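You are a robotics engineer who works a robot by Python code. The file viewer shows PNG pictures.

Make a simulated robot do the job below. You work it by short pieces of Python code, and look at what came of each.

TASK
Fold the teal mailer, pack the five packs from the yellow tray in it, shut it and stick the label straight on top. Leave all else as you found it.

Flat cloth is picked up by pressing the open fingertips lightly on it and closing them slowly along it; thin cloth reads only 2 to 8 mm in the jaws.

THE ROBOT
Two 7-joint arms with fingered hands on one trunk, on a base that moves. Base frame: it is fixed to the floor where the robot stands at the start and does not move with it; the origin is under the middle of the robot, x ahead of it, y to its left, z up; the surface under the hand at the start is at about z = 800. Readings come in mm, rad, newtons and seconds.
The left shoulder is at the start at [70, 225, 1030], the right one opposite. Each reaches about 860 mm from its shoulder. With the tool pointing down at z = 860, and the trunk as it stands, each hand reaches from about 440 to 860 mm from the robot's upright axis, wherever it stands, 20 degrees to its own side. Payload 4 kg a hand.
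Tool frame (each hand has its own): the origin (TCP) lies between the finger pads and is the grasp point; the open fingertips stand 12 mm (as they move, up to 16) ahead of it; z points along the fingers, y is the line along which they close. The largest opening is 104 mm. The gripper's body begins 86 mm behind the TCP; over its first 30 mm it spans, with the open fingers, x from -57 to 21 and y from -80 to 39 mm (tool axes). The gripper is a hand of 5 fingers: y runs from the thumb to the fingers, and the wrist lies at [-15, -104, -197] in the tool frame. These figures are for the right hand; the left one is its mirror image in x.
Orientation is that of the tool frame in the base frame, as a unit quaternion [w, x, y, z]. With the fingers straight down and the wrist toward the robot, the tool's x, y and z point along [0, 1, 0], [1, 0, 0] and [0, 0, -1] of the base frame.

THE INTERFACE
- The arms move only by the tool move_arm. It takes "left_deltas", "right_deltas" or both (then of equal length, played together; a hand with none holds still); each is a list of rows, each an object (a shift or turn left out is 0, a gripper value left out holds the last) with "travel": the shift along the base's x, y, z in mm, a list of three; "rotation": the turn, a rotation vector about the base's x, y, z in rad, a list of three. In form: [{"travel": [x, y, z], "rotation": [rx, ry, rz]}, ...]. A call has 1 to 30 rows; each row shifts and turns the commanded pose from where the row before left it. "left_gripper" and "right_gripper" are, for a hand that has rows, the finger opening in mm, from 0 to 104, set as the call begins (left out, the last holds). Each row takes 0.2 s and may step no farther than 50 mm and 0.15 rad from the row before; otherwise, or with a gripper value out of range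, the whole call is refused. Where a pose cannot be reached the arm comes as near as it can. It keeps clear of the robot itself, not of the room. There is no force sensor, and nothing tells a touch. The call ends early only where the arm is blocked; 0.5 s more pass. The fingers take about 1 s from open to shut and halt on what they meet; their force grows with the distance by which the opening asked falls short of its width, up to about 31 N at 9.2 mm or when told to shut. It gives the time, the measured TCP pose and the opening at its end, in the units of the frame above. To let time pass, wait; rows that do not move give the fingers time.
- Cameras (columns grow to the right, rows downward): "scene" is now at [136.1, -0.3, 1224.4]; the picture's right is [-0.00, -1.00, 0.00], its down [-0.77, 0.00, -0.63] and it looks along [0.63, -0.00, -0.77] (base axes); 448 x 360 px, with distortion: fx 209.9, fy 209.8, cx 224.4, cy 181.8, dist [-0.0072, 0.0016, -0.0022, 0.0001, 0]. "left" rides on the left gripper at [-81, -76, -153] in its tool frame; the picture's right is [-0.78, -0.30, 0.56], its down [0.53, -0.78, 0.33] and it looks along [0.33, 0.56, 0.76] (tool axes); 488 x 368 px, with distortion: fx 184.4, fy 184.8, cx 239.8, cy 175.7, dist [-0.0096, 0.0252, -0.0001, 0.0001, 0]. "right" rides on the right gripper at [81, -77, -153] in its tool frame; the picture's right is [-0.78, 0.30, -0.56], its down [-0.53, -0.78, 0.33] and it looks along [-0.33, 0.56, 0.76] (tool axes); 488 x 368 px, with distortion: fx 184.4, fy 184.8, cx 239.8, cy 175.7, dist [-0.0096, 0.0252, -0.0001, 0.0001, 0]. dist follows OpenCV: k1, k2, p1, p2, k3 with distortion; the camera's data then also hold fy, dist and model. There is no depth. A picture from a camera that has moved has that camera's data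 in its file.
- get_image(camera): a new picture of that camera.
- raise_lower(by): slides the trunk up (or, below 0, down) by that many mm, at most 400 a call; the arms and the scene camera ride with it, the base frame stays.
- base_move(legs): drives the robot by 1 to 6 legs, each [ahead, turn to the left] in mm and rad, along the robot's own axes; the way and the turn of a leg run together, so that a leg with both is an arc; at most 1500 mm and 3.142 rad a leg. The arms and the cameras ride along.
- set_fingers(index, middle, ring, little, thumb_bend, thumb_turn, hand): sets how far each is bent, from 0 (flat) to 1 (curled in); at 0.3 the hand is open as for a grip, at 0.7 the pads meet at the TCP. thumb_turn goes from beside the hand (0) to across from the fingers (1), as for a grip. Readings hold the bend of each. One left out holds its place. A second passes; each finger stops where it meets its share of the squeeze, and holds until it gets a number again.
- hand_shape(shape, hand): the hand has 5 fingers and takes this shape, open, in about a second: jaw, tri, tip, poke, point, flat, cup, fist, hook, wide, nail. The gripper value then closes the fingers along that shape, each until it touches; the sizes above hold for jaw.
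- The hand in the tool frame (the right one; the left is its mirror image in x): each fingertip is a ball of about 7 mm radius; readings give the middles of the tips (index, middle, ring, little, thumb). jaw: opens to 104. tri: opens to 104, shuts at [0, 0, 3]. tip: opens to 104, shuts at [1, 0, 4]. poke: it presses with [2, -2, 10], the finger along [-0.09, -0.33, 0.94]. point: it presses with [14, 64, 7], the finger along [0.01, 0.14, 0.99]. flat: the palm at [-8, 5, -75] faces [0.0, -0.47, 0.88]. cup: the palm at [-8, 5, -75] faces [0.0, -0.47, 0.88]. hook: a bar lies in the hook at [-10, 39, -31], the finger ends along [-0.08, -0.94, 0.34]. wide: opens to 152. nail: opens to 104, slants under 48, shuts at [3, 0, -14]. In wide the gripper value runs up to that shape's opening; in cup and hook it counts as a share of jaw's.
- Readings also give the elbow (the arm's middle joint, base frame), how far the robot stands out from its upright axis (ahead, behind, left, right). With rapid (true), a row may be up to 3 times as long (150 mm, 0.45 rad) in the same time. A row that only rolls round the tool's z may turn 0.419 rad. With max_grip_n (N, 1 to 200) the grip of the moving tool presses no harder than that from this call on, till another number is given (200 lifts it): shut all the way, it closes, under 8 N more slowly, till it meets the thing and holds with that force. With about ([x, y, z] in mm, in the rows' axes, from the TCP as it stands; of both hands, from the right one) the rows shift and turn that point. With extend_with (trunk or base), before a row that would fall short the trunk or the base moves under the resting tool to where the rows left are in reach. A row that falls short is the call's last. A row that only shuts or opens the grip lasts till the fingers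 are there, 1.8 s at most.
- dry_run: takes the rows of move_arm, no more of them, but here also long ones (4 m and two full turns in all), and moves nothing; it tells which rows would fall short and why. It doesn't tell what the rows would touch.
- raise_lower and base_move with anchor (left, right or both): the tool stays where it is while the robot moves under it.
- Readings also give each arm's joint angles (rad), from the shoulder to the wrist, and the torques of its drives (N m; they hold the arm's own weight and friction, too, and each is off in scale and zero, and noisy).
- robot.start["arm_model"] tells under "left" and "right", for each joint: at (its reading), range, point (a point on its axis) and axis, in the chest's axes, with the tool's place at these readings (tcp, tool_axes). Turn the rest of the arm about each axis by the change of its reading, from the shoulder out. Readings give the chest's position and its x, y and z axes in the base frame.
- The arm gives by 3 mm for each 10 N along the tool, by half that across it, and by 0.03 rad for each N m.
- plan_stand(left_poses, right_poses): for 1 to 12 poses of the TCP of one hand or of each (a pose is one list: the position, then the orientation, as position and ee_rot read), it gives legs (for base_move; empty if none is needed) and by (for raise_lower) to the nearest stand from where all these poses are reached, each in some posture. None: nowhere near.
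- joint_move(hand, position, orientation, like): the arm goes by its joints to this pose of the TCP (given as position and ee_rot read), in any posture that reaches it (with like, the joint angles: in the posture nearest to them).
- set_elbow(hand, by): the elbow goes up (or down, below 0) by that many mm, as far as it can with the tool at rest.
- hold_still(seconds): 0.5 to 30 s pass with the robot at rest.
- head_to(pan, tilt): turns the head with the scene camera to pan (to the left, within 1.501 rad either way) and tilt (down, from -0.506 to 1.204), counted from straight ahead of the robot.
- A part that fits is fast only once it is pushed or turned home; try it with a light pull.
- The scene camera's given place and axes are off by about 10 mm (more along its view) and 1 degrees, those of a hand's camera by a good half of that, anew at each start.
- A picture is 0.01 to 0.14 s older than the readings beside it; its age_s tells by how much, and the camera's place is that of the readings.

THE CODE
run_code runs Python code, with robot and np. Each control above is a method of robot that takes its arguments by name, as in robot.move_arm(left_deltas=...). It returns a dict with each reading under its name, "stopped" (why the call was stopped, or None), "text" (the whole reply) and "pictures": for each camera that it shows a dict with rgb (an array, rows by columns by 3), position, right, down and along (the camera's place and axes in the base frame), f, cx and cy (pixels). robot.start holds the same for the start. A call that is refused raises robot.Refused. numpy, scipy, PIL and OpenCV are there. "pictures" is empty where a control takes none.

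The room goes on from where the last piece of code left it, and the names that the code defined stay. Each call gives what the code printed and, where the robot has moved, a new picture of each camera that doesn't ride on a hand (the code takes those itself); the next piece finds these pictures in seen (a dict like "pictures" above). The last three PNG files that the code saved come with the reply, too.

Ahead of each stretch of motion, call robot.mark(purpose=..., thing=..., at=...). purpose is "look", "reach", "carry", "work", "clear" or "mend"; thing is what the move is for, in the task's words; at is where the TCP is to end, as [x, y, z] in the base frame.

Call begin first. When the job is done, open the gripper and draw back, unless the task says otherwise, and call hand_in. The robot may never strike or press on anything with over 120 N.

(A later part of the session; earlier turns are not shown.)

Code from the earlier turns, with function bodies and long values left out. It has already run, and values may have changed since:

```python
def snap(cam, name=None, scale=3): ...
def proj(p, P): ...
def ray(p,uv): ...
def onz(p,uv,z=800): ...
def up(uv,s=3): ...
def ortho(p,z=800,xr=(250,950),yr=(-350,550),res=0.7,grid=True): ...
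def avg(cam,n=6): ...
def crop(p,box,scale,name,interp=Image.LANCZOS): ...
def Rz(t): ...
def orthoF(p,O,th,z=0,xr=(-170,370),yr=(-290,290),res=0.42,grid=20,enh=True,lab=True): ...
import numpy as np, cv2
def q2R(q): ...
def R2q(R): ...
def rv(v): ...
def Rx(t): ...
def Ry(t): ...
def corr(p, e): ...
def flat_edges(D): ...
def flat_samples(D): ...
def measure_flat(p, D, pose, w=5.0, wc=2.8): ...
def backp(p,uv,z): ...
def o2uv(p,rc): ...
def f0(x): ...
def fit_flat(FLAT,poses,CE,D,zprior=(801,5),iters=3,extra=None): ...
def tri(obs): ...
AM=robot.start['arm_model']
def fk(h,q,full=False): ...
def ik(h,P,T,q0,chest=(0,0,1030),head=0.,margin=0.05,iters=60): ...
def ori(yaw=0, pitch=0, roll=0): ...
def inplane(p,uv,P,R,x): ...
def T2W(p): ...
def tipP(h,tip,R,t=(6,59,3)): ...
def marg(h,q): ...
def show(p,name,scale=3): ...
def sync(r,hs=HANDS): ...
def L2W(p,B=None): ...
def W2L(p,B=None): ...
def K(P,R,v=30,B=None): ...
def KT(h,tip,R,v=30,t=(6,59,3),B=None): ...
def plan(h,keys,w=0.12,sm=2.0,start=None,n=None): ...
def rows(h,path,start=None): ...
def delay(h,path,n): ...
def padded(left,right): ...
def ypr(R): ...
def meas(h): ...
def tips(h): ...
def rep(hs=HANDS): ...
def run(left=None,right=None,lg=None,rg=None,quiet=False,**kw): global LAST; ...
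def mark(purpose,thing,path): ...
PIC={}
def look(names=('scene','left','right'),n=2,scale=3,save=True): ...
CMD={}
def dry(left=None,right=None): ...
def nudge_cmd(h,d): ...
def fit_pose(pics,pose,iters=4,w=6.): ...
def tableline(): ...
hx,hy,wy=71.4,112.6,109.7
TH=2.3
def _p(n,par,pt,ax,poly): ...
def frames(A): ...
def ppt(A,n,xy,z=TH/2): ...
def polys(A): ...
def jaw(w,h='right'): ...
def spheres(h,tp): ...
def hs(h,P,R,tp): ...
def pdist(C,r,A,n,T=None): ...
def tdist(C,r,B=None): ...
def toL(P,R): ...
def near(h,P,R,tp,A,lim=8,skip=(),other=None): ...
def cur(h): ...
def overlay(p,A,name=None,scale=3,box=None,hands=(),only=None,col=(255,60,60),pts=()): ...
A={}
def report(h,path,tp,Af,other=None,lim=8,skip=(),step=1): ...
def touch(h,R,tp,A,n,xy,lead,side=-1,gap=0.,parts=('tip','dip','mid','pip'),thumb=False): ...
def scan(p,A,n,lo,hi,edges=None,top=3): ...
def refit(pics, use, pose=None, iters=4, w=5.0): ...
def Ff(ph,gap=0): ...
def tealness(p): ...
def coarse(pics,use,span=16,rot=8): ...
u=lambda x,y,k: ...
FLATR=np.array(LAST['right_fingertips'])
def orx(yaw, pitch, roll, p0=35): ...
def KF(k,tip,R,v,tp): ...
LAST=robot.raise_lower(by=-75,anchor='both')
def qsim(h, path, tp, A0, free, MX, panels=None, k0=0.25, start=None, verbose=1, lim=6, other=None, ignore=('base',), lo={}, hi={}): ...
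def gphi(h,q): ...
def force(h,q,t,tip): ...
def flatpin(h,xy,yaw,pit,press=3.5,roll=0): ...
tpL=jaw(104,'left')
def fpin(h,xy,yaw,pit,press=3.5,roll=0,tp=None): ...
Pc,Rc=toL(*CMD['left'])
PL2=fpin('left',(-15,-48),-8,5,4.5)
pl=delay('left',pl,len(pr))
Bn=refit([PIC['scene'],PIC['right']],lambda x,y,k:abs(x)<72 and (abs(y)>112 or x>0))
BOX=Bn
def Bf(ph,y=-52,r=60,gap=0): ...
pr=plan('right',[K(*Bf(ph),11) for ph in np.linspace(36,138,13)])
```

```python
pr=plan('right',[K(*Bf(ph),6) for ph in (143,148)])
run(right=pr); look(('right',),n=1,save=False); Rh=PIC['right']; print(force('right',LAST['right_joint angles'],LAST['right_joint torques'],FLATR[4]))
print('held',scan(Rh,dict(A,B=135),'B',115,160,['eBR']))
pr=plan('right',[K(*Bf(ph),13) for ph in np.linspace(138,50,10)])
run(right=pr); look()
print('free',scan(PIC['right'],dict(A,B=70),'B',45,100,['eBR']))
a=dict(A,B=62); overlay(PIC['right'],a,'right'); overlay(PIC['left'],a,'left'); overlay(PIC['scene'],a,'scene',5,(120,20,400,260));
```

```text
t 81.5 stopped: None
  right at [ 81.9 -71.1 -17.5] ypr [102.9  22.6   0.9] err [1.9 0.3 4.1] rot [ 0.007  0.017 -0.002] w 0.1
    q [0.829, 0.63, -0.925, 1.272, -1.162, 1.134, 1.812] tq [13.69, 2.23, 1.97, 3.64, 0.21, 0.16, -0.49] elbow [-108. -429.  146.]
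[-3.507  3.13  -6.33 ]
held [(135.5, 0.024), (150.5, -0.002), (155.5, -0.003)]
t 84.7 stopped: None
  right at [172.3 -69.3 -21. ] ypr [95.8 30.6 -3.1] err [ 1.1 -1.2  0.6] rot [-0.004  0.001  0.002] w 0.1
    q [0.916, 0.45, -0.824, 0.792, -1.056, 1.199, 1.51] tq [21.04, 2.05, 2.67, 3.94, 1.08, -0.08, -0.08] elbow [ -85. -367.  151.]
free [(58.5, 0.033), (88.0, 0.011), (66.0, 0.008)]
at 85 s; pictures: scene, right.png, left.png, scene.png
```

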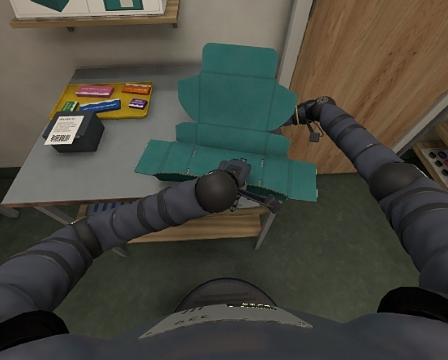

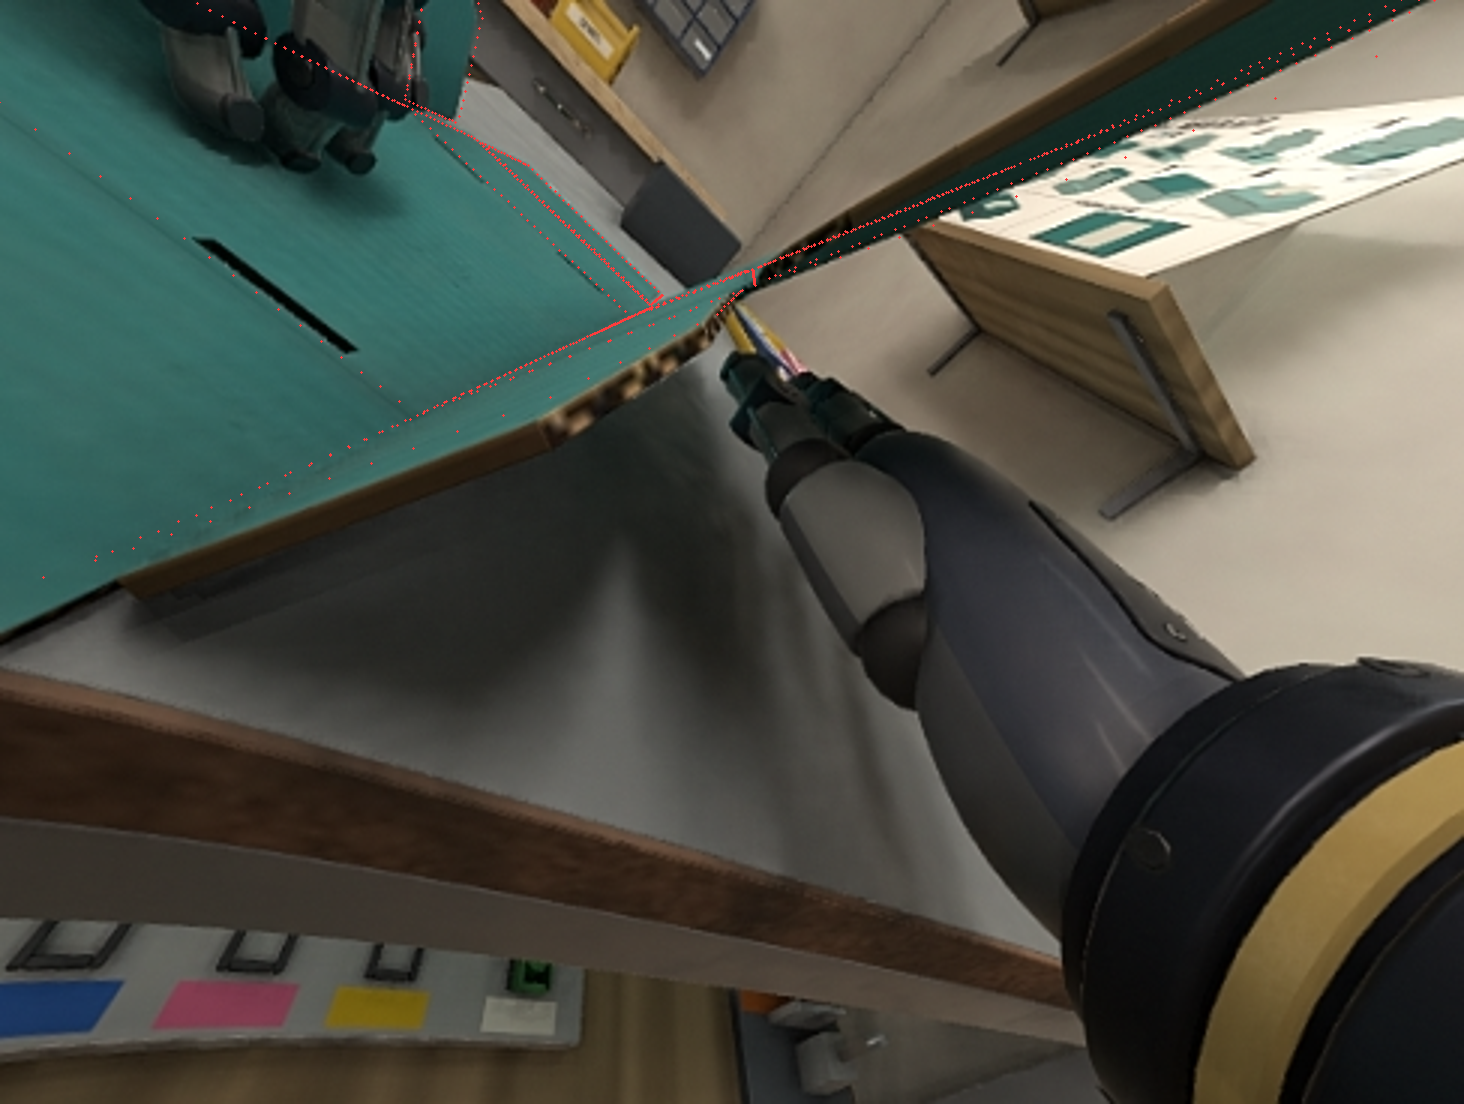

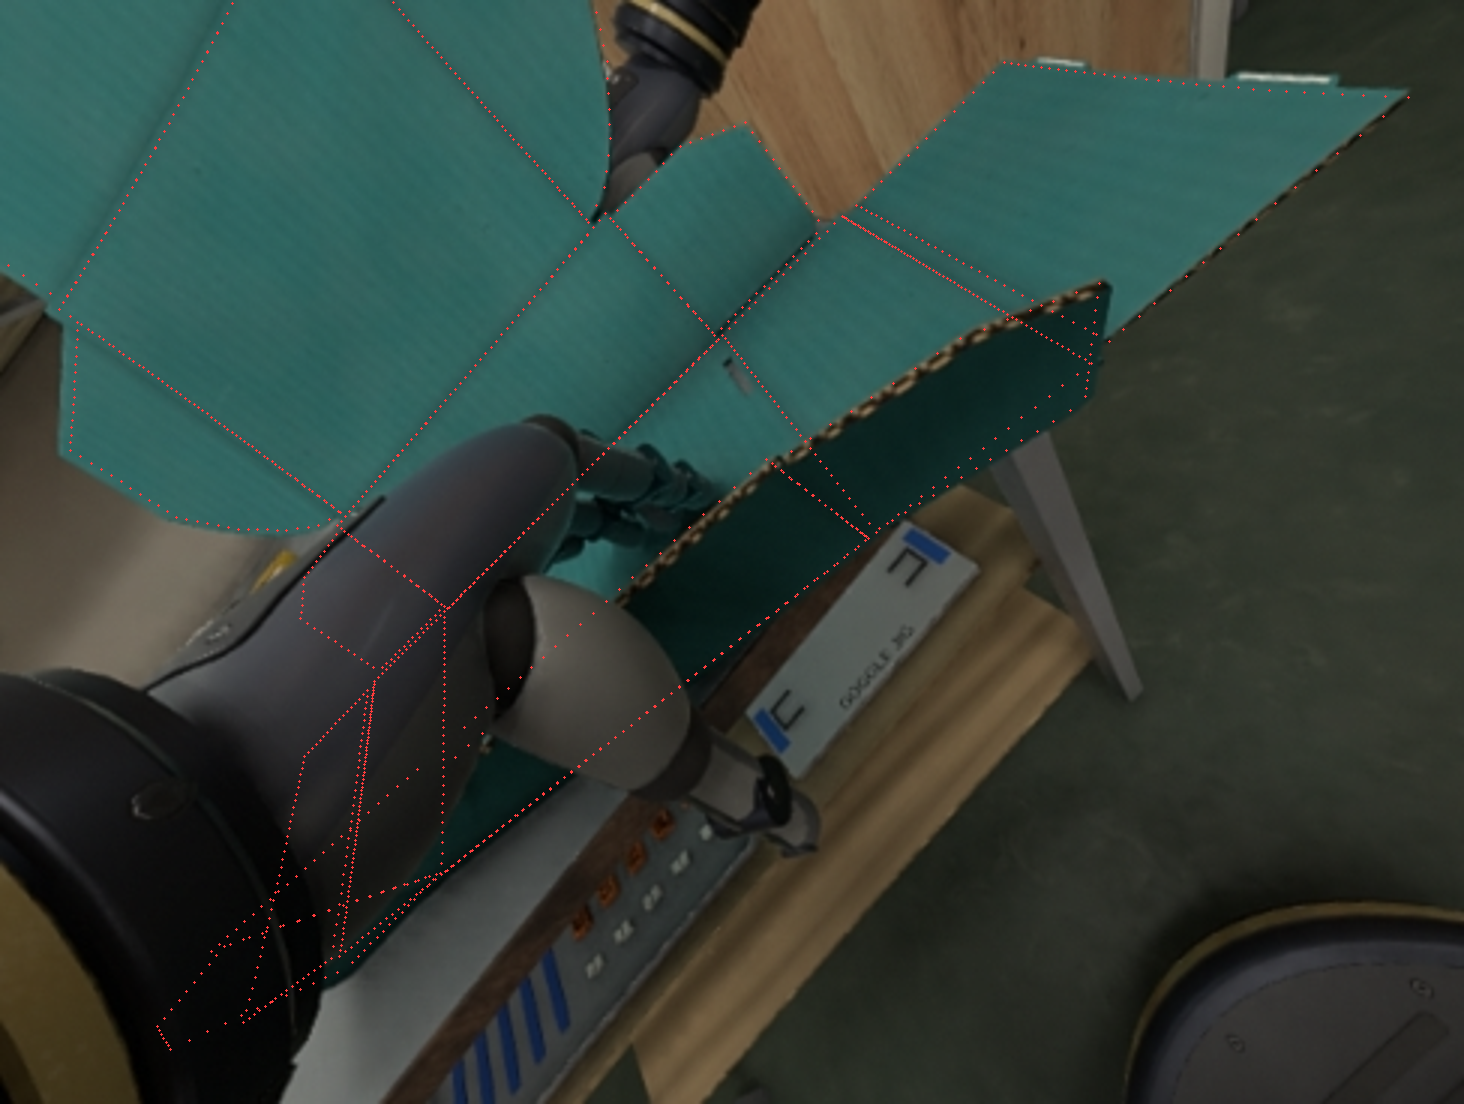

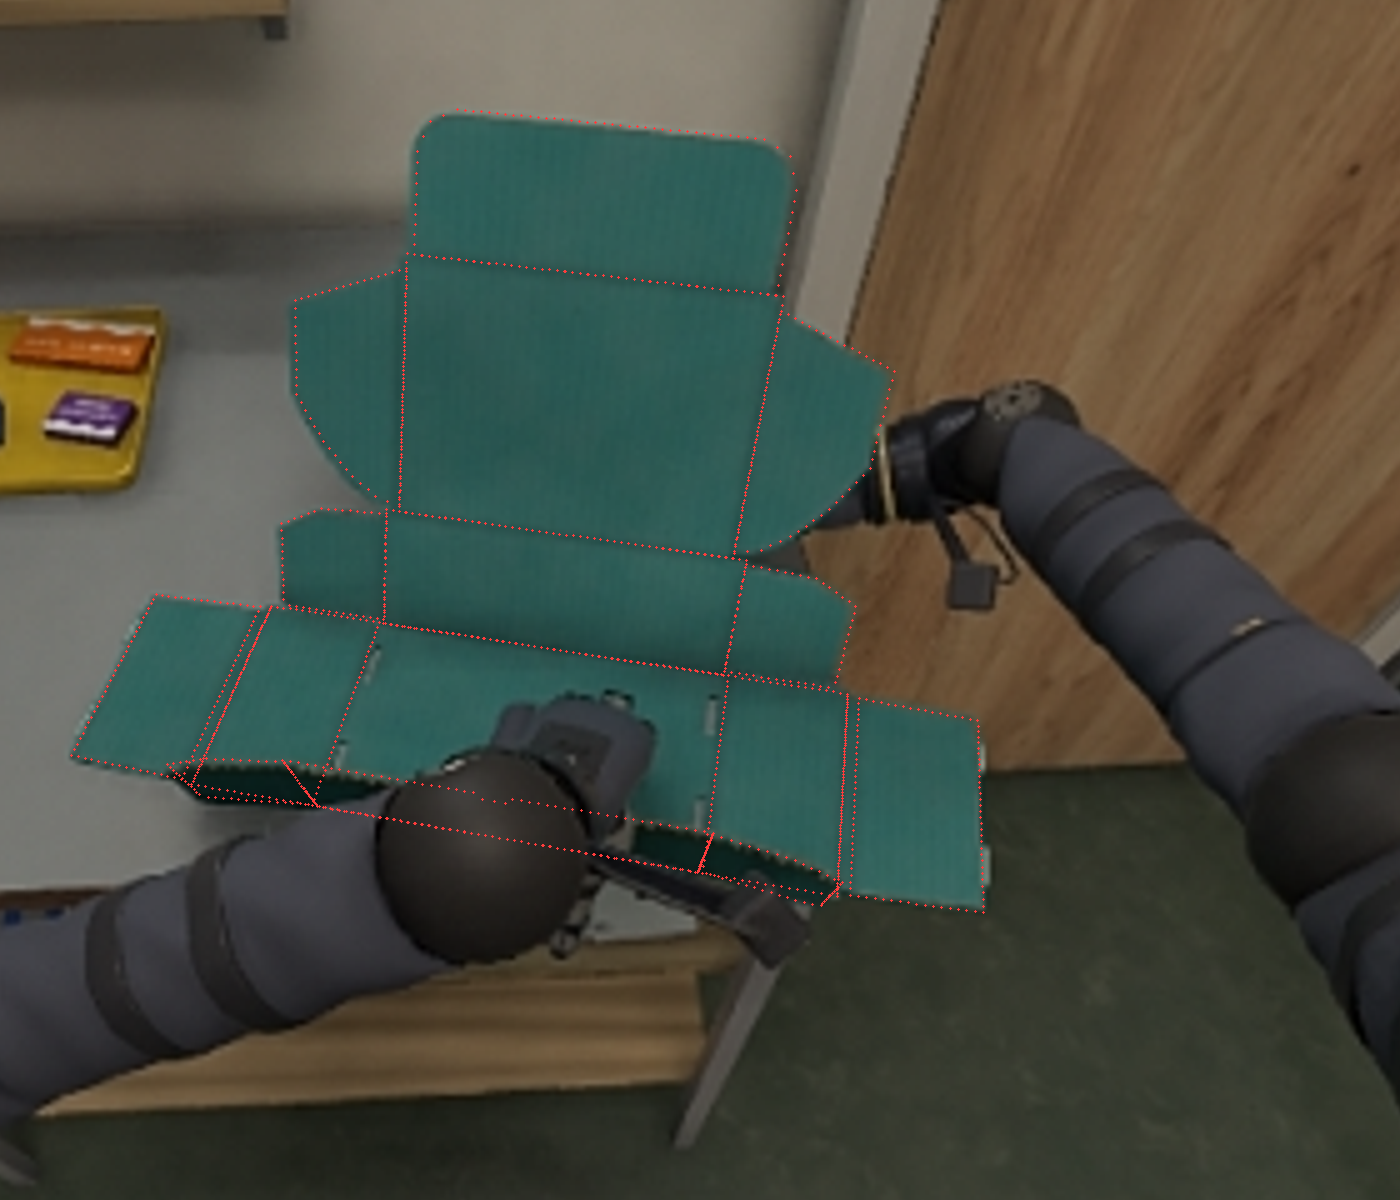

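```python
A.update(B=62,lid=1,wR=6); MX=dict(F=146,B=136,lid=8,wR=14)
tpR=jaw(104)
PL3=(np.array([-10,42,8.8]),ori(-90,0.5)); OL=hs('left',*PL3,tpL)
print(near('left',*PL3,tpL,A,12,('base',)))
def Eb(h,e,gap=0,B=None,r=52,up=40):
    s=1 if h=='left' else -1; n='eB'+('L' if s>0 else 'R')
    R=ori(-s*np.interp(e,[0,60,110,170],[40,35,25,8]),np.interp(e,[0,60,170],[-5,0,5]))
    b=np.interp(e,[0,45,90,170],[62,65,62,52]) if B is None else B
    return touch(h,R,jaw(104,h),dict(A,B=b,**{n:e}),n,(hx+up,s*(wy+r)),0,gap=gap),R
for e in (0,20,45,70,90,115,140,165):
    a=dict(A,B=np.interp(e,[0,45,90,170],[62,65,62,52]),eBR=e); P,R=Eb('right',e)
    q,ep,er,el=ik('right',L2W(P),Rz(BOX[3])@R,LAST['right_joint angles'],LAST['chest position'],-0.165)
    print(e,P.round(),(tpR@R.T+P)[0].round(),near('right',P,R,tpR,a,10,(),OL),round(marg('right',q),2),round(ep,1))
```

```text
['oL~tip4 4', 'TABLE~tip1 -2']
0 [  76. -204.   31.] [ 116. -162.   23.] ['eBR~pip0 0'] 0.05 0.0
20 [  51. -207.   42.] [  93. -166.   35.] ['eBR~mid0 0'] 0.05 0.0
45 [  24. -200.   51.] [  68. -160.   47.] ['eBR~mid0 0'] 0.05 0.0
70 [   4. -178.   59.] [  50. -141.   57.] ['eBR~mid0 0'] 0.05 4.2
90 [  -4. -155.   62.] [  44. -121.   61.] ['eBR~dip0 0'] 0.05 15.1
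115 [  -2. -124.   62.] [ 49. -95.  62.] ['eBR~tip0 -0'] 0.05 28.5
140 [  7. -97.  56.] [ 61. -75.  57.] ['eBR~tip0 -0'] 0.05 41.5
165 [ 22. -77.  44.] [ 79. -62.  46.] ['B~tip1 10', 'eBR~tip0 0'] 0.05 51.2
at 85 s; pictures: none, as the robot has not moved
```

```python
def ikb(h,P,R,q0=None,**k): return ik(h,L2W(P),Rz(BOX[3])@R,LAST[h+'_joint angles'] if q0 is None else q0,LAST['chest position'],np.arctan2(LAST['chest axes'][1][0],LAST['chest axes'][0][0]),**k)
def allik(h,P,R,n=25):
    rg=np.array(AM[h]['range']); rs=np.random.RandomState(0); S={}
    for i in range(n):
        q,ep,er,el=ikb(h,P,R,rg[:,0]+(rg[:,1]-rg[:,0])*rs.uniform(.15,.85,7),iters=80)
        if ep<2 and er<0.02:
            k=(q[5]>0,q[4]>0,q[2]>0)
            if k not in S or marg(h,q)>S[k][0]: S[k]=(round(float(marg(h,q)),2),q.round(2),round(W2L(el)[2]))
    return list(S.values())
for e in (0,90,165):
    P,R=Eb('right',e); print(e,ikb('right',P,R)[:3]); [print('    ',s) for s in allik('right',P,R)]
print('side'); [print('    ',s) for s in allik('right',np.array([0,-108,45.]),ori(90,0))]
print('side60'); [print('    ',s) for s in allik('right',np.array([0,-100,85.]),ori(90,58))]
```

```text
0 (array([ 0.051,  0.412,  0.488,  2.174, -2.496,  1.819,  2.93 ]), 2.8421709430404007e-13, 6.970761571645654e-16)
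     (0.07, array([ 0.05,  0.41,  0.49,  2.17, -2.5 ,  1.82,  2.93]), 28)
     (0.34, array([ 0.44,  1.68, -0.83,  2.17, -2.07,  0.73, -2.48]), 349)
     (0.34, array([-0.36,  1.13,  0.31,  2.17,  1.01, -1.2 ,  0.33]), 194)
     (0.34, array([ 0.26,  1.7 , -0.66,  2.17,  1.07, -0.7 ,  0.69]), 359)
     (0.23, array([ 1.96, -0.17,  2.25,  2.17,  2.12,  1.17,  0.86]), 438)
90 (array([ 0.085,  0.073,  0.471,  2.463, -2.812,  1.957,  2.952]), 20.70118158710793, 0.056892050978229546)
165 (array([-0.031, -0.163,  0.532,  2.455, -2.812,  1.598,  2.952]), 47.58826949141428, 0.3458159636434127)
     (0.11, array([-1.03,  2.34,  0.53,  2.4 ,  0.63, -1.26,  2.27]), 432)
     (0.11, array([ 1.38,  1.11, -1.75,  2.4 , -2.61,  1.56, -1.32]), 291)
     (0.11, array([ 0.96,  1.1 , -1.29,  2.4 ,  0.46, -1.66,  1.65]), 235)
     (0.11, array([ 0.08,  0.06, -0.04,  2.4 , -0.26, -1.81,  0.33]), -1)
     (0.05, array([ 0.08, -0.07,  0.01,  2.4 ,  2.81,  1.77, -2.94]), -1)
side
     (0.33, array([-0.59,  2.22, -0.04,  2.19, -0.31,  0.15,  1.81]), 479)
     (0.33, array([ 0.11,  1.28, -0.24,  2.19,  1.49, -1.03, -0.38]), 229)
     (0.09, array([ 2.02, -0.32,  2.35,  2.19, -1.33, -1.42, -2.79]), 452)
     (0.19, array([-0.61,  2.38, -0.12,  2.19, -2.38, -0.19, -2.34]), 508)
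     (0.13, array([ 2.1 , -0.24,  2.43,  2.19,  1.77,  1.31,  0.32]), 476)
side60
     (0.57, array([-0.57,  1.07,  0.17,  1.94, -0.2 ,  0.79,  1.14]), 185)
     (0.57, array([ 0.49,  1.56, -1.27,  1.94,  0.6 ,  0.91,  0.45]), 308)
     (0.57, array([-0.22,  0.33,  0.55,  1.94,  2.  , -1.34, -1.26]), 21)
     (0.32, array([ 0.05,  1.56, -0.83,  1.94, -2.55, -0.9 , -2.68]), 307)
     (0.17, array([-0.98,  1.63,  0.16,  1.94, -2.45, -0.94, -2.76]), 322)
at 85 s; pictures: none, as the robot has not moved
```

```python
PL3=(np.array([-10,38,8.5]),ori(-90,0.5)); Pc,Rc=toL(*CMD['left'])
pl=plan('left',[K(Pc+[0,0,55],Rc,24),K(Pc+[6,12,96],ori(-22,2),25),K(PL3[0]+[-6,-6,88],ori(-76,1),25),K(PL3[0]+[0,0,50],PL3[1],24),K(PL3[0]+[0,0,14],PL3[1],22),K(*PL3,7)],sm=1.5)
report('left',pl,tpL,A,None,8,('base',))
pr=plan('right',[KF(1,(190,-100,50),orx(90,28,0),26,FLATR),KF(1,(185,-200,70),orx(72,18,0),26,FLATR),KF(1,(150,-205,85),orx(50,0,0),22,FLATR)],n=len(pl))
report('right',pr,FLATR,A,None,8)
P,R=toL(*pr[-1]); print('as jaw',near('right',P,R,tpR,A,20),(tpR@R.T+P).round())
if dry(pl,pr):
    mark("reach","teal mailer, right back ear",pr)
    run(pl,pr); LAST=robot.hand_shape(shape='jaw',hand='right'); LAST=robot.raise_lower(by=140,anchor='both'); rep(); print(LAST['chest position'])
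    look()
    overlay(PIC['left'],A,'left'); overlay(PIC['right'],A,'right'); overlay(PIC['scene'],A,'scene',6,(130,70,370,260));
```

```text
0 [-67. -53.  12.] ['F~thenar 3', 'TABLE~tip1 5']
17 [-10.  38.  17.] ['TABLE~tip1 6']
18 [-10.  38.  11.] ['TABLE~tip1 0']
19 [-10.  38.   8.] ['oL~tip4 7', 'TABLE~tip1 -2']
as jaw [] [[ 108. -229.   66.]
 [ 121. -240.   64.]
 [ 134. -250.   68.]
 [ 144. -262.   88.]
 [  36. -324.   67.]]
dry 20 rows: every row is in reach
t 89.3 stopped: None
  left at [-10.2  36.7  12.4] ypr [-89.9   1.    0.2] err [-0.2 -1.3  3.9] rot [-0.009 -0.004  0.001] w 103.8
    q [0.892, 0.375, -0.913, 1.517, 1.447, -1.45, -0.955] tq [16.88, 1.37, 4.51, 3.31, -0.3, -0.02, -0.14] elbow [-259.  298.  139.]
  right at [  74.8 -277.3   67.3] ypr [50.1 -0.1  0.2] err [ 0.1  0.8 -1.4] rot [0.001 0.004 0.001] w 0.1
    q [0.353, 0.979, -0.192, 1.97, -1.939, 1.321, 3.005] tq [11.63, 10.06, 3.63, 2.38, 0.35, -0.94, -0.07] elbow [-207. -543.  157.]
t 93.0 stopped: None
  left at [-9.3 35.8 11.8] ypr [-90.3   1.2   0.3] err [ 0.7 -2.2  3.3] rot [-0.013 -0.005 -0.005] w 96.1
    q [0.742, 0.309, -0.983, 1.244, 1.382, -1.257, -1.236] tq [15.98, 0.98, 3.94, 4.07, -0.38, 0.25, -0.09] elbow [-277.  270.  235.]
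  right at [  75.  -277.8   67.4] ypr [50.2 -0.   0. ] err [ 0.3  0.3 -1.3] rot [ 0.    -0.     0.003] w 103.6
    q [0.155, 0.848, -0.264, 1.787, -2.087, 1.052, 2.819] tq [10.62, 9.88, 3.75, 5.04, 0.4, -0.81, 0.0] elbow [-244. -526.  249.]
[-50.7, 4.3, 1264.1]
at 94 s; pictures: scene, left.png, right.png, scene.png
```

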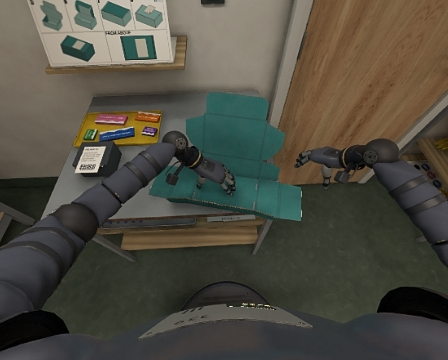

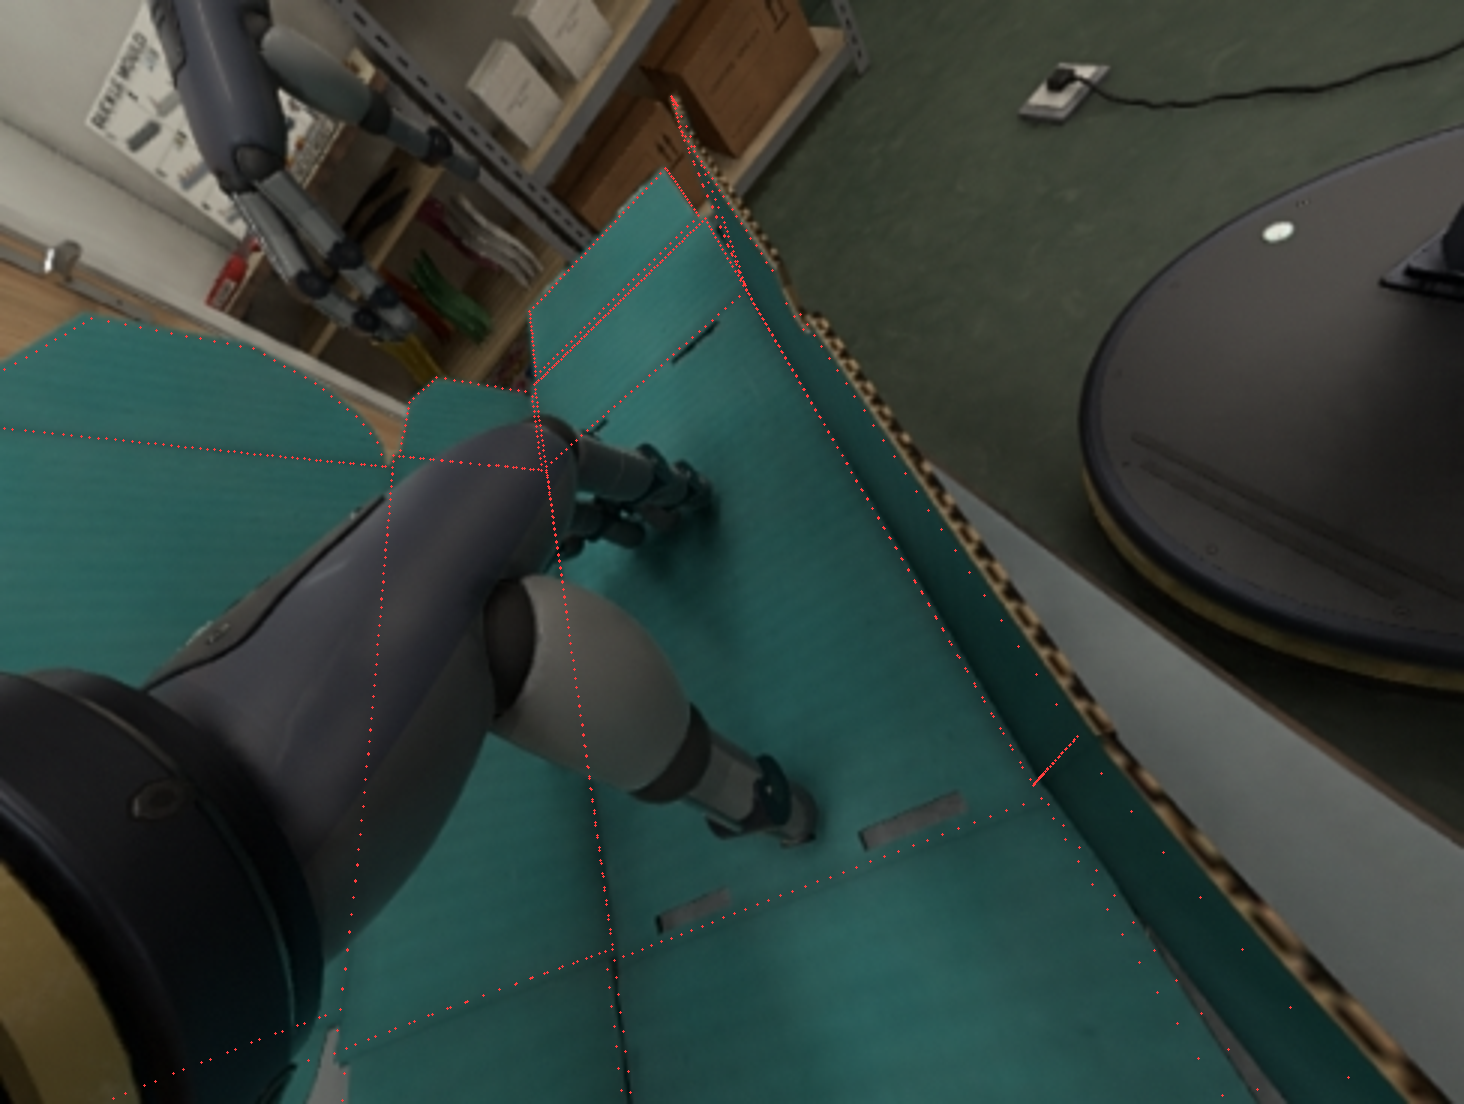

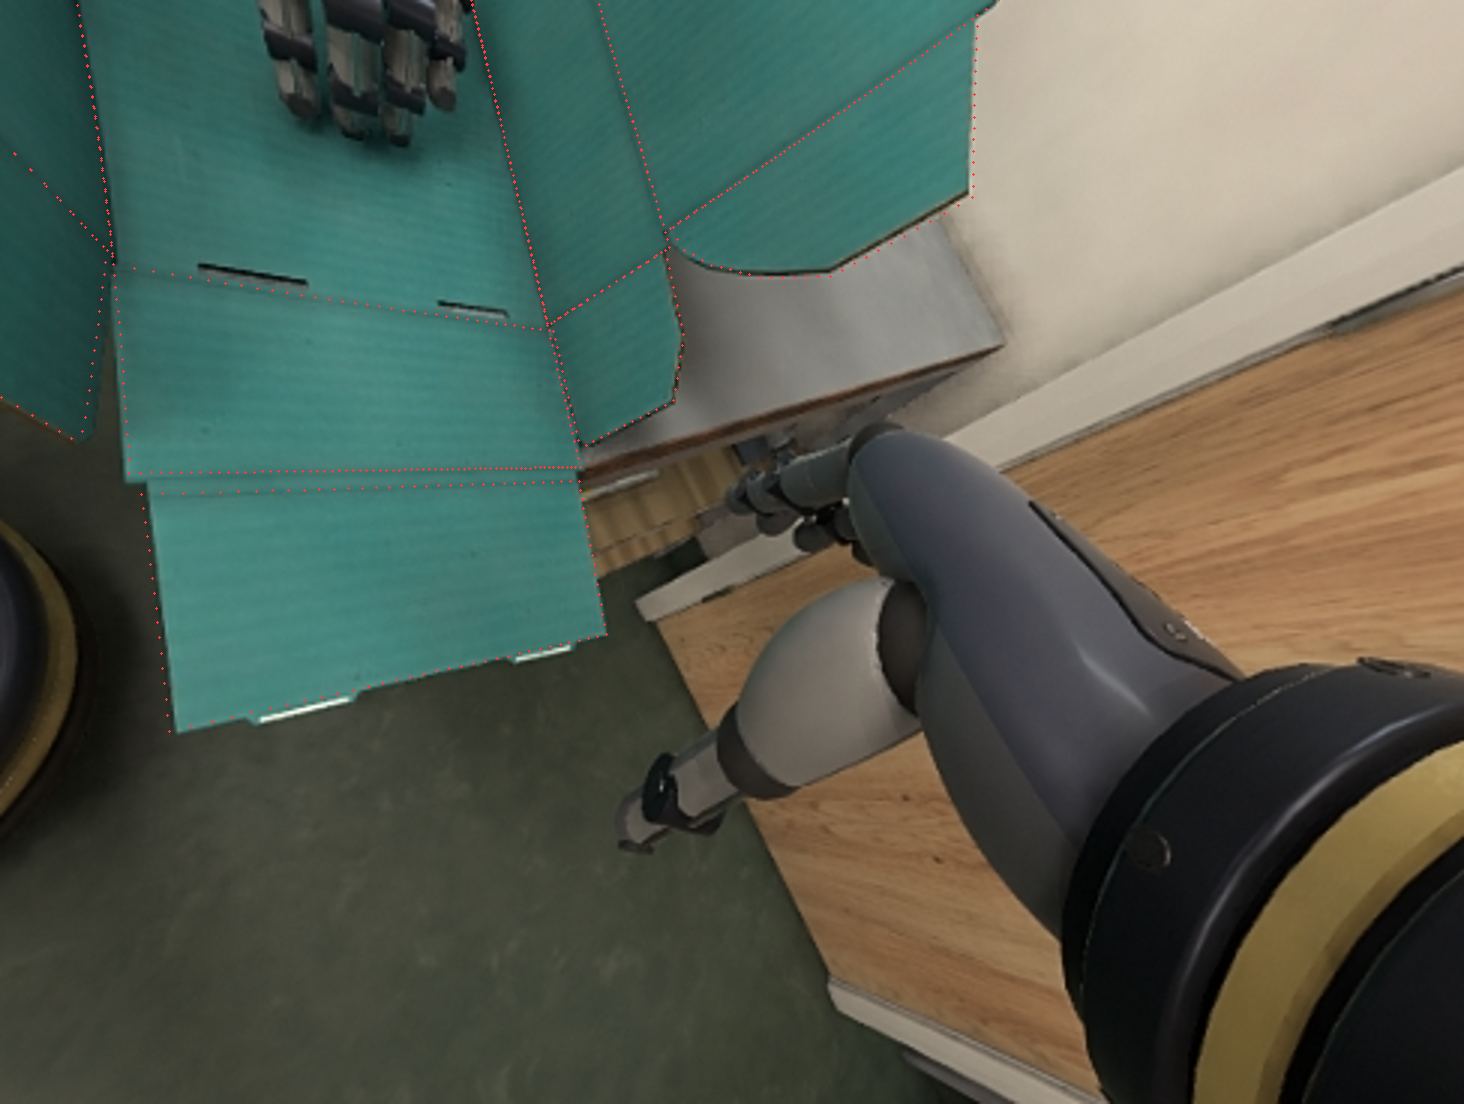

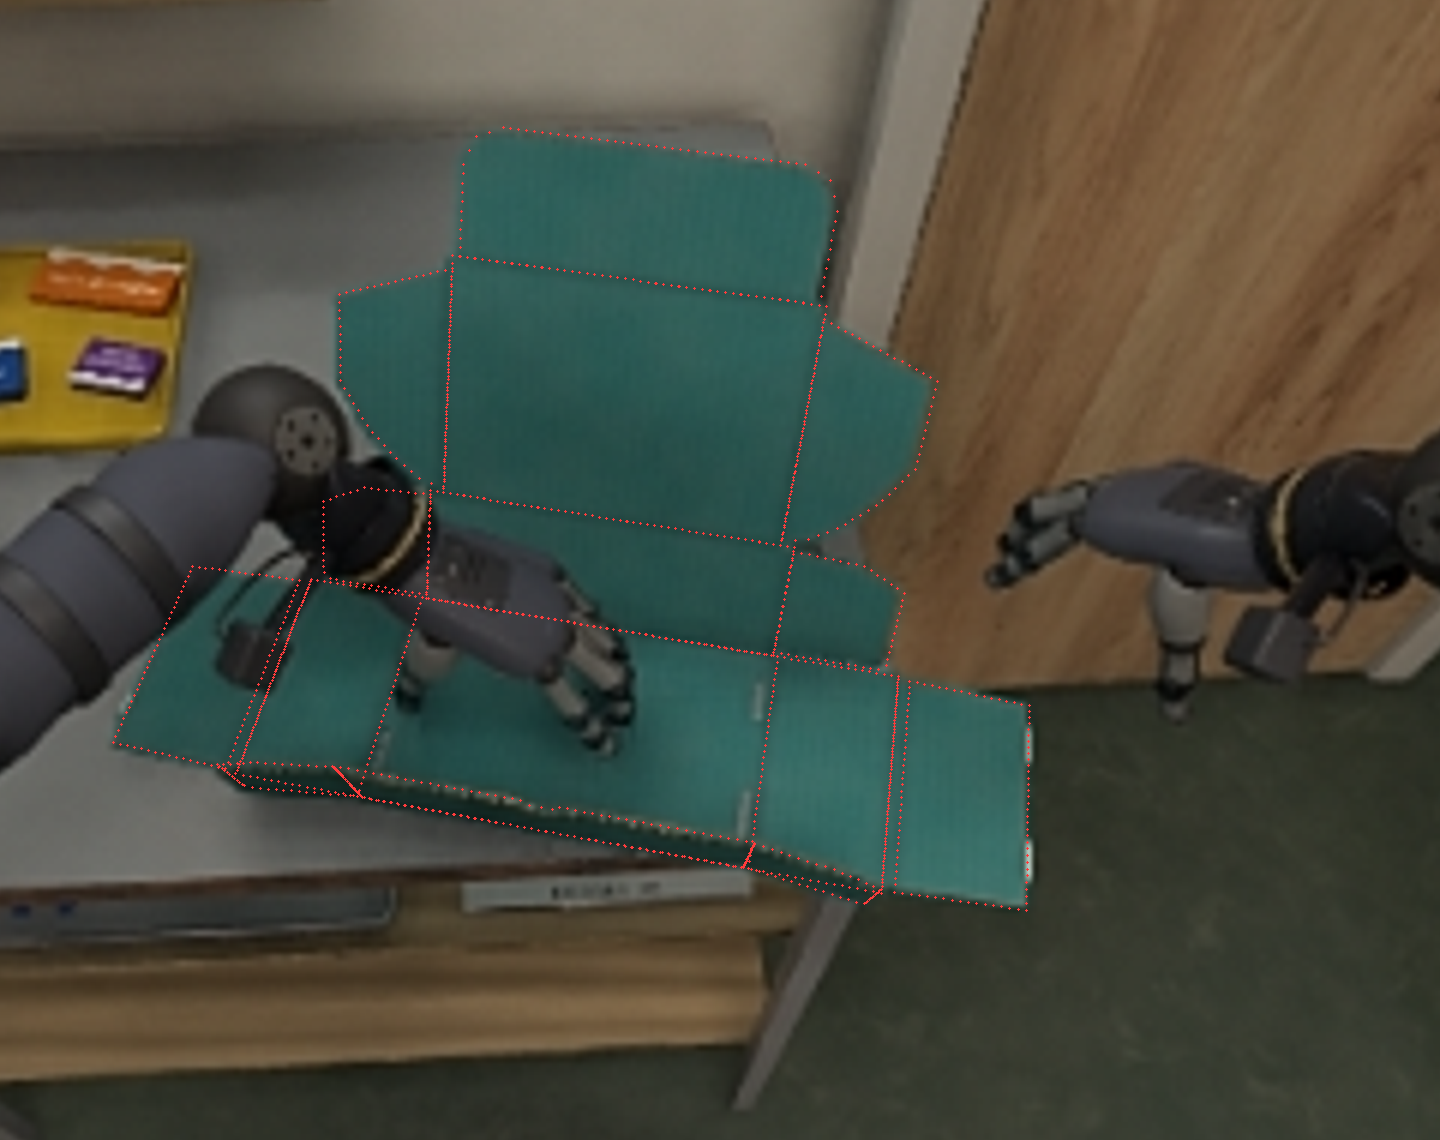

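```python
A['F']=74.5; OL=cur('left')
def Eb(h,e,gap=0,B=None,r=52,up=42,yaws=(45,40,28,12),pits=(5,5,8)):
    s=1 if h=='left' else -1; n='eB'+('L' if s>0 else 'R')
    R=ori(-s*np.interp(e,[0,60,110,170],yaws),np.interp(e,[0,60,170],pits))
    b=np.interp(e,[0,45,90,170],[62,65,62,52]) if B is None else B
    return touch(h,R,jaw(104,h),dict(A,B=b,**{n:e}),n,(hx+up,s*(wy+r)),0,gap=gap),R
P0,R0_=Eb('right',0,8)
pr=plan('right',[K(P0+[4,-32,8],R0_,22),K(P0,R0_,14)]+[K(*Eb('right',e),13) for e in np.linspace(0,165,12)])
dry(right=pr)
def track(h,path,q=None,step=2):
    q=np.array(LAST[h+'_joint angles'] if q is None else q)
    for i,(P,R) in enumerate(path):
        q,ep,er,el=ikb(h,*toL(P,R),q,iters=14)
        if i%step==0 or ep>2: print(i,q.round(2),round(ep,1),round(marg(h,q),2),W2L(el).round())
    return q
track('right',pr,step=4); q=np.array(LAST['right_joint angles']); track('right',pr,q*[1,1,1,1,1,-1,1]+[0,0,0,0,np.pi,0,-np.pi],step=4);
```

```text
dry 24 rows: right hand would fall short: row 17, 18, 19, 20, 21, 22, 23 (row 17: joint 5, 7 at its end (1 is at the shoulder); short by 12.0 mm and 0.035 rad; another posture of the arm reaches the last pose; with extend_with the robot looks for a place from which the rows are in reach)
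0 [-0.54  0.78  0.48  1.94 -2.02  1.    2.75] 0.0 0.25 [-256. -509.  259.]
4 [-0.19  0.25  0.56  1.87 -2.37  1.24  2.47] 0.0 0.49 [-286. -355.  149.]
8 [-0.22  0.13  0.59  2.01 -2.46  1.3   2.49] 0.0 0.4 [-318. -330.  142.]
12 [-0.28 -0.02  0.59  2.2  -2.58  1.34  2.55] 0.0 0.28 [-360. -300.  142.]
16 [-0.38  0.05  0.33  2.29 -2.81  1.2   2.95] 2.3 0.05 [-377. -330.  151.]
17 [-0.37  0.01  0.34  2.28 -2.81  1.19  2.95] 7.3 0.05 [-379. -319.  149.]
18 [-0.35 -0.02  0.34  2.27 -2.81  1.17  2.95] 12.3 0.05 [-381. -307.  147.]
19 [-0.33 -0.05  0.35  2.24 -2.81  1.15  2.95] 17.1 0.05 [-382. -296.  146.]
20 [-0.32 -0.08  0.36  2.21 -2.81  1.11  2.95] 21.6 0.05 [-383. -284.  145.]
21 [-0.3  -0.11  0.37  2.18 -2.81  1.07  2.95] 25.6 0.05 [-384. -274.  144.]
22 [-0.29 -0.13  0.38  2.15 -2.81  1.04  2.95] 28.3 0.05 [-384. -266.  144.]
23 [-0.28 -0.14  0.38  2.14 -2.81  1.03  2.95] 29.3 0.05 [-384. -263.  144.]
0 [-0.68  0.96  0.43  1.94  1.18 -0.81 -0.28] 0.0 0.47 [-234. -539.  310.]
4 [-0.4   0.67  0.29  1.87  0.92 -0.87 -0.3 ] 0.0 0.65 [-254. -473.  221.]
8 [-0.44  0.55  0.33  2.01  0.8  -0.95 -0.24] 0.0 0.5 [-287. -460.  205.]
12 [-0.49  0.4   0.35  2.2   0.63 -1.07 -0.16] 0.0 0.31 [-331. -435.  188.]
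16 [-0.44  0.28  0.19  2.3   0.28 -1.13  0.1 ] 0.0 0.21 [-347. -397.  169.]
20 [-0.31  0.25 -0.04  2.24 -0.09 -1.2   0.45] 0.0 0.28 [-321. -364.  152.]
at 94 s; pictures: scene
```

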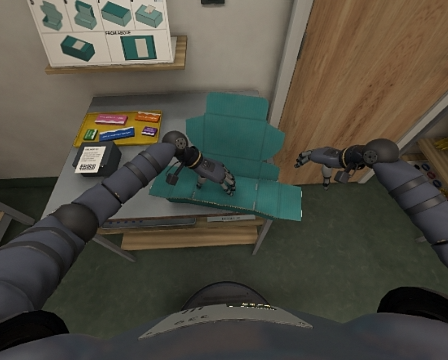

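```python
def fkL(h,q):
    p,R=fk(h,q); Rc=np.array(LAST['chest axes']).T; return toL(Rc@p+LAST['chest position'],Rc@R)
q0=np.array(LAST['right_joint angles'])
print('model error',fkL('right',q0)[0]-toL(*meas('right'))[0])
Pt,Rt=P0+[0,-55,20],R0_
for seed in ([0.155,0.848,-0.264,1.787,1.05,-1.05,-0.32],[0.2,1.4,-0.5,1.8,1.3,-0.6,0.0]):
    p=np.array(seed,float)
    for it in range(1): p,ep,er,el=ikb('right',Pt,Rt,p,iters=8)
    print(p.round(2),ep,W2L(el).round())
    for u in np.linspace(0,1,9):
        P,R=fkL('right',q0+u*(p-q0)); print('  ',round(u,2),P.round(),near('right',P,R,tpR,A,70))
```

```text
model error [-0.277  0.699 -0.144]
[-0.64  0.97  0.29  1.88  1.09 -0.61 -0.17] 2.5369754176249282e-09 [-227. -535.  307.]
   0.0 [  75. -277.   67.] ['eBR~tip0 46', 'wR~pip0 58', 'iR~tip0 66']
   0.12 [  64. -237.   97.] ['eBR~tip1 53', 'wR~dip1 28', 'iR~tip4 70']
   0.25 [  73. -224.  140.] ['wR~tip2 32']
   0.38 [  99. -246.  176.] ['wR~tip0 65']
   0.5 [ 125. -295.  187.] []
   0.62 [ 137. -357.  166.] []
   0.75 [ 121. -409.  122.] []
   0.88 [  75. -439.   72.] []
   1.0 [   8. -439.   38.] []
[ 0.23  1.6  -1.1   1.88 -0.16 -0.16  1.59] 0.019121597406401163 [-110. -523.  457.]
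   0.0 [  75. -277.   67.] ['eBR~tip0 46', 'wR~pip0 58', 'iR~tip0 66']
   0.12 [  56. -251.   73.] ['eBR~tip0 29', 'wR~pip1 43', 'oR~tip0 69', 'sR~tip0 68', 'iR~tip4 65']
   0.25 [  39. -236.   80.] ['eBR~tip2 36', 'wR~dip2 41', 'iR~tip4 60']
   0.38 [  27. -233.   85.] ['eBR~tip2 46', 'wR~dip2 48', 'iR~tip4 59']
   0.5 [  23. -242.   87.] ['eBR~tip2 56', 'wR~dip2 58', 'iR~tip4 60']
   0.62 [  24. -267.   82.] ['eBR~tip1 66', 'iR~tip4 66']
   0.75 [  27. -308.   71.] []
   0.88 [  25. -366.   54.] []
   1.0 [   8. -439.   38.] []
at 94 s; pictures: none, as the robot has not moved
```

```python
def ikb(h,P,R,q0=None,**k): return ik(h,L2W(P),Rz(BOX[3])@R,LAST[h+'_joint angles'] if q0 is None else q0,LAST['chest position'],np.arctan2(LAST['chest axes'][0][1],LAST['chest axes'][0][0]),**k)
track('right',pr,step=4)
Pt,Rt=P0+[0,-50,20],R0_; print(Pt)
for seed in ([0.155,0.848,-0.264,1.787,1.05,-1.05,-0.32],[0.2,1.3,-0.5,1.8,1.0,-0.7,0.0]):
    p,ep,er,el=ikb('right',Pt,Rt,np.array(seed,float),iters=8)
    print(p.round(2),ep,W2L(el).round())
    for u in np.linspace(0,1,9):
        P,R=fkL('right',q0+u*(p-q0)); print('  ',round(u,2),P.round(),near('right',P,R,tpR,A,50))
track('right',pr,p,step=4);
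```

```text
0 [ 0.12  0.7  -0.11  1.78 -2.17  1.17  2.73] 0.0 0.27 [-259. -495.  213.]
4 [ 0.11  0.28  0.07  1.69 -2.47  1.2   2.55] 0.0 0.4 [-283. -382.  151.]
8 [ 0.03  0.18  0.12  1.84 -2.57  1.27  2.58] 0.0 0.3 [-314. -358.  140.]
12 [-0.06  0.05  0.13  2.04 -2.71  1.34  2.63] 0.0 0.15 [-355. -325.  134.]
15 [-0.11  0.16 -0.05  2.11 -2.81  1.25  2.95] 3.2 0.05 [-361. -359.  137.]
16 [-0.11  0.13 -0.05  2.1  -2.81  1.24  2.95] 7.9 0.05 [-364. -349.  136.]
17 [-0.11  0.1  -0.04  2.09 -2.81  1.22  2.95] 12.6 0.05 [-367. -339.  135.]
18 [-0.11  0.07 -0.03  2.07 -2.81  1.19  2.95] 17.2 0.05 [-369. -329.  134.]
19 [-0.1   0.04 -0.02  2.04 -2.81  1.16  2.95] 21.7 0.05 [-371. -320.  134.]
20 [-0.1   0.01 -0.01  2.01 -2.81  1.12  2.95] 25.8 0.05 [-372. -310.  133.]
21 [-0.1  -0.02  0.    1.97 -2.81  1.07  2.95] 29.5 0.05 [-373. -301.  133.]
22 [-0.09 -0.04  0.01  1.94 -2.81  1.03  2.95] 32.0 0.05 [-373. -294.  134.]
23 [-0.09 -0.05  0.01  1.92 -2.81  1.02  2.95] 32.9 0.05 [-373. -292.  134.]
[  89.61  -257.336   37.172]
[ 0.12  0.75 -0.27  1.73  0.95 -0.91 -0.29] 1.2710574864626038e-13 [-256. -507.  223.]
   0.0 [  75. -277.   67.] ['eBR~tip0 46']
   0.12 [  85. -210.  112.] ['wR~tip1 0']
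   0.25 [ 110. -178.  170.] ['lid~tip1 42', 'tuck~tip1 45', 'wR~tip1 28']
   0.38 [ 149. -184.  216.] ['wR~tip4 42']
   0.5 [ 189. -218.  228.] []
   0.62 [ 212. -258.  197.] []
   0.75 [ 204. -283.  138.] []
   0.88 [ 160. -281.   76.] []
   1.0 [  90. -257.   38.] ['eBR~dip0 34', 'iR~tip4 37']
[ 0.27  0.97 -0.6   1.73  1.01 -0.7  -0.1 ] 2.011325479197027e-12 [-225. -544.  278.]
   0.0 [  75. -277.   67.] ['eBR~tip0 46']
   0.12 [  75. -212.  105.] ['wR~tip2 0']
   0.25 [  90. -173.  155.] ['lid~tip2 41', 'tuck~tip2 46', 'wR~tip2 20']
   0.38 [ 120. -166.  196.] ['tuck~tip1 46', 'wR~tip4 40']
   0.5 [ 157. -184.  211.] ['wR~tip4 38']
   0.62 [ 185. -214.  190.] []
   0.75 [ 186. -242.  140.] []
   0.88 [ 153. -258.   82.] []
   1.0 [  90. -257.   38.] ['eBR~dip0 34', 'iR~tip4 37']
0 [ 0.33  1.05 -0.61  1.78  1.14 -0.81 -0.17] 0.0 0.73 [-219. -559.  305.]
4 [ 0.32  0.87 -0.65  1.69  0.91 -0.72 -0.03] 0.0 0.82 [-215. -521.  259.]
8 [ 0.24  0.89 -0.63  1.84  0.75 -0.77  0.15] 0.0 0.67 [-230. -529.  258.]
12 [ 0.16  0.89 -0.6   2.04  0.55 -0.88  0.38] 0.0 0.48 [-248. -533.  252.]
16 [ 0.15  0.72 -0.65  2.12  0.25 -1.09  0.62] 0.0 0.4 [-253. -492.  213.]
20 [ 0.21  0.5  -0.73  2.03 -0.01 -1.26  0.79] 0.0 0.48 [-248. -426.  177.]
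at 94 s; pictures: none, as the robot has not moved
```

```python
for P1,R1 in ((np.array([95,-295,130.]),ori(42,30)),(np.array([110,-290,170.]),ori(38,42))):
    q1,ep,er,el=ikb('right',P1,R1,q0,iters=8); print('via',q1.round(2),round(ep,1),W2L(el).round())
    p,ep,er,el=ikb('right',P0+[0,-50,25],R0_,np.array([0.3,1.1,-0.65,1.73,1.0,-0.6,0.0]),iters=8); print(p.round(2))
    for u in np.linspace(0,1,9):
        P,R=fkL('right',q1+u*(p-q1)); print('  ',round(u,2),P.round(),near('right',P,R,tpR,A,50))
```

```text
via [-0.22  0.86  0.06  1.88 -1.75  0.52  2.55] 0.0 [-321. -555.  250.]
[ 0.34  1.02 -0.7   1.74  1.02 -0.66 -0.04]
   0.0 [  95. -295.  130.] []
   0.12 [ 109. -259.  165.] []
   0.25 [ 129. -243.  191.] []
   0.38 [ 152. -243.  200.] []
   0.5 [ 171. -250.  188.] []
   0.62 [ 178. -259.  157.] []
   0.75 [ 167. -264.  115.] []
   0.88 [ 137. -263.   73.] []
   1.0 [  90. -257.   43.] ['eBR~dip0 35', 'iR~tip4 40']
via [-0.25  0.82  0.1   1.91 -1.59  0.33  2.4 ] 0.0 [-333. -550.  243.]
[ 0.34  1.02 -0.7   1.74  1.02 -0.66 -0.04]
   0.0 [ 110. -290.  170.] []
   0.12 [ 125. -267.  194.] []
   0.25 [ 144. -258.  207.] []
   0.38 [ 162. -258.  202.] []
   0.5 [ 174. -261.  181.] []
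   0.62 [ 176. -264.  147.] []
   0.75 [ 162. -265.  107.] []
   0.88 [ 132. -263.   69.] []
   1.0 [  90. -257.   43.] ['eBR~dip0 35', 'iR~tip4 40']
at 94 s; pictures: none, as the robot has not moved
```

```python
pr=plan('right',[K(np.array([95,-297,130.]),ori(42,30),30)])
Pt=P0+[0,-50,25]
p,ep,er,el=ikb('right',Pt,R0_,np.array([0.3,1.1,-0.65,1.73,1.0,-0.6,0.0]),iters=8)
robot.mark(purpose="reach",thing="teal mailer, right back ear (wrist turned over for work from above)",at=[float(x) for x in L2W(Pt).round()])
run(right=pr)
Pw,Rw,_=K(Pt,R0_)
LAST=robot.joint_move(hand='right',position=[float(x) for x in Pw],orientation=R2q(Rw),like=[float(x) for x in p])
CMD['right']=(Pw,Rw); rep(); look()
BOX=refit([PIC['scene'],PIC['right'],PIC['left']],lambda x,y,k:abs(x)<72 and (abs(y)>112 or x>0))
overlay(PIC['right'],A,'right');
```

```text
t 95.7 stopped: None
  right at [  95.5 -295.5  129.9] ypr [42.  29.8 -0.1] err [ 0.5  1.5 -0.1] rot [-0.004  0.002 -0.   ] w 103.6
    q [-0.211, 0.808, 0.105, 1.883, -1.768, 0.579, 2.527] tq [6.83, 9.58, 3.35, 5.2, 0.5, -1.1, -0.07] elbow [-324. -547.  240.]
t 99.7 stopped: None
  left at [-9.5 36.8 13. ] ypr [-90.1   1.3   0.3] err [ 0.5 -1.2  4.5] rot [-0.015 -0.005 -0.001] w 99.7
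    q [0.74, 0.311, -0.983, 1.248, 1.381, -1.253, -1.234] tq [15.84, -0.5, 3.53, 4.31, -0.13, 0.06, -0.1] elbow [-278.  271.  237.]
  right at [  89.1 -256.2   41.2] ypr [44.7  5.   0.1] err [-0.5  1.1 -1. ] rot [ 0.001  0.002 -0.005] w 103.6
    q [0.333, 1.016, -0.698, 1.74, 1.016, -0.66, -0.03] tq [11.48, 9.42, 3.95, 3.5, 0.31, 0.62, -0.09] elbow [-217. -550.  296.]
n [42, 33, 24] rms 0.58 shift [-0.8 -1.   0. ] turn 0.35
at 100 s; pictures: scene, scene.png, left.png, right.png
```

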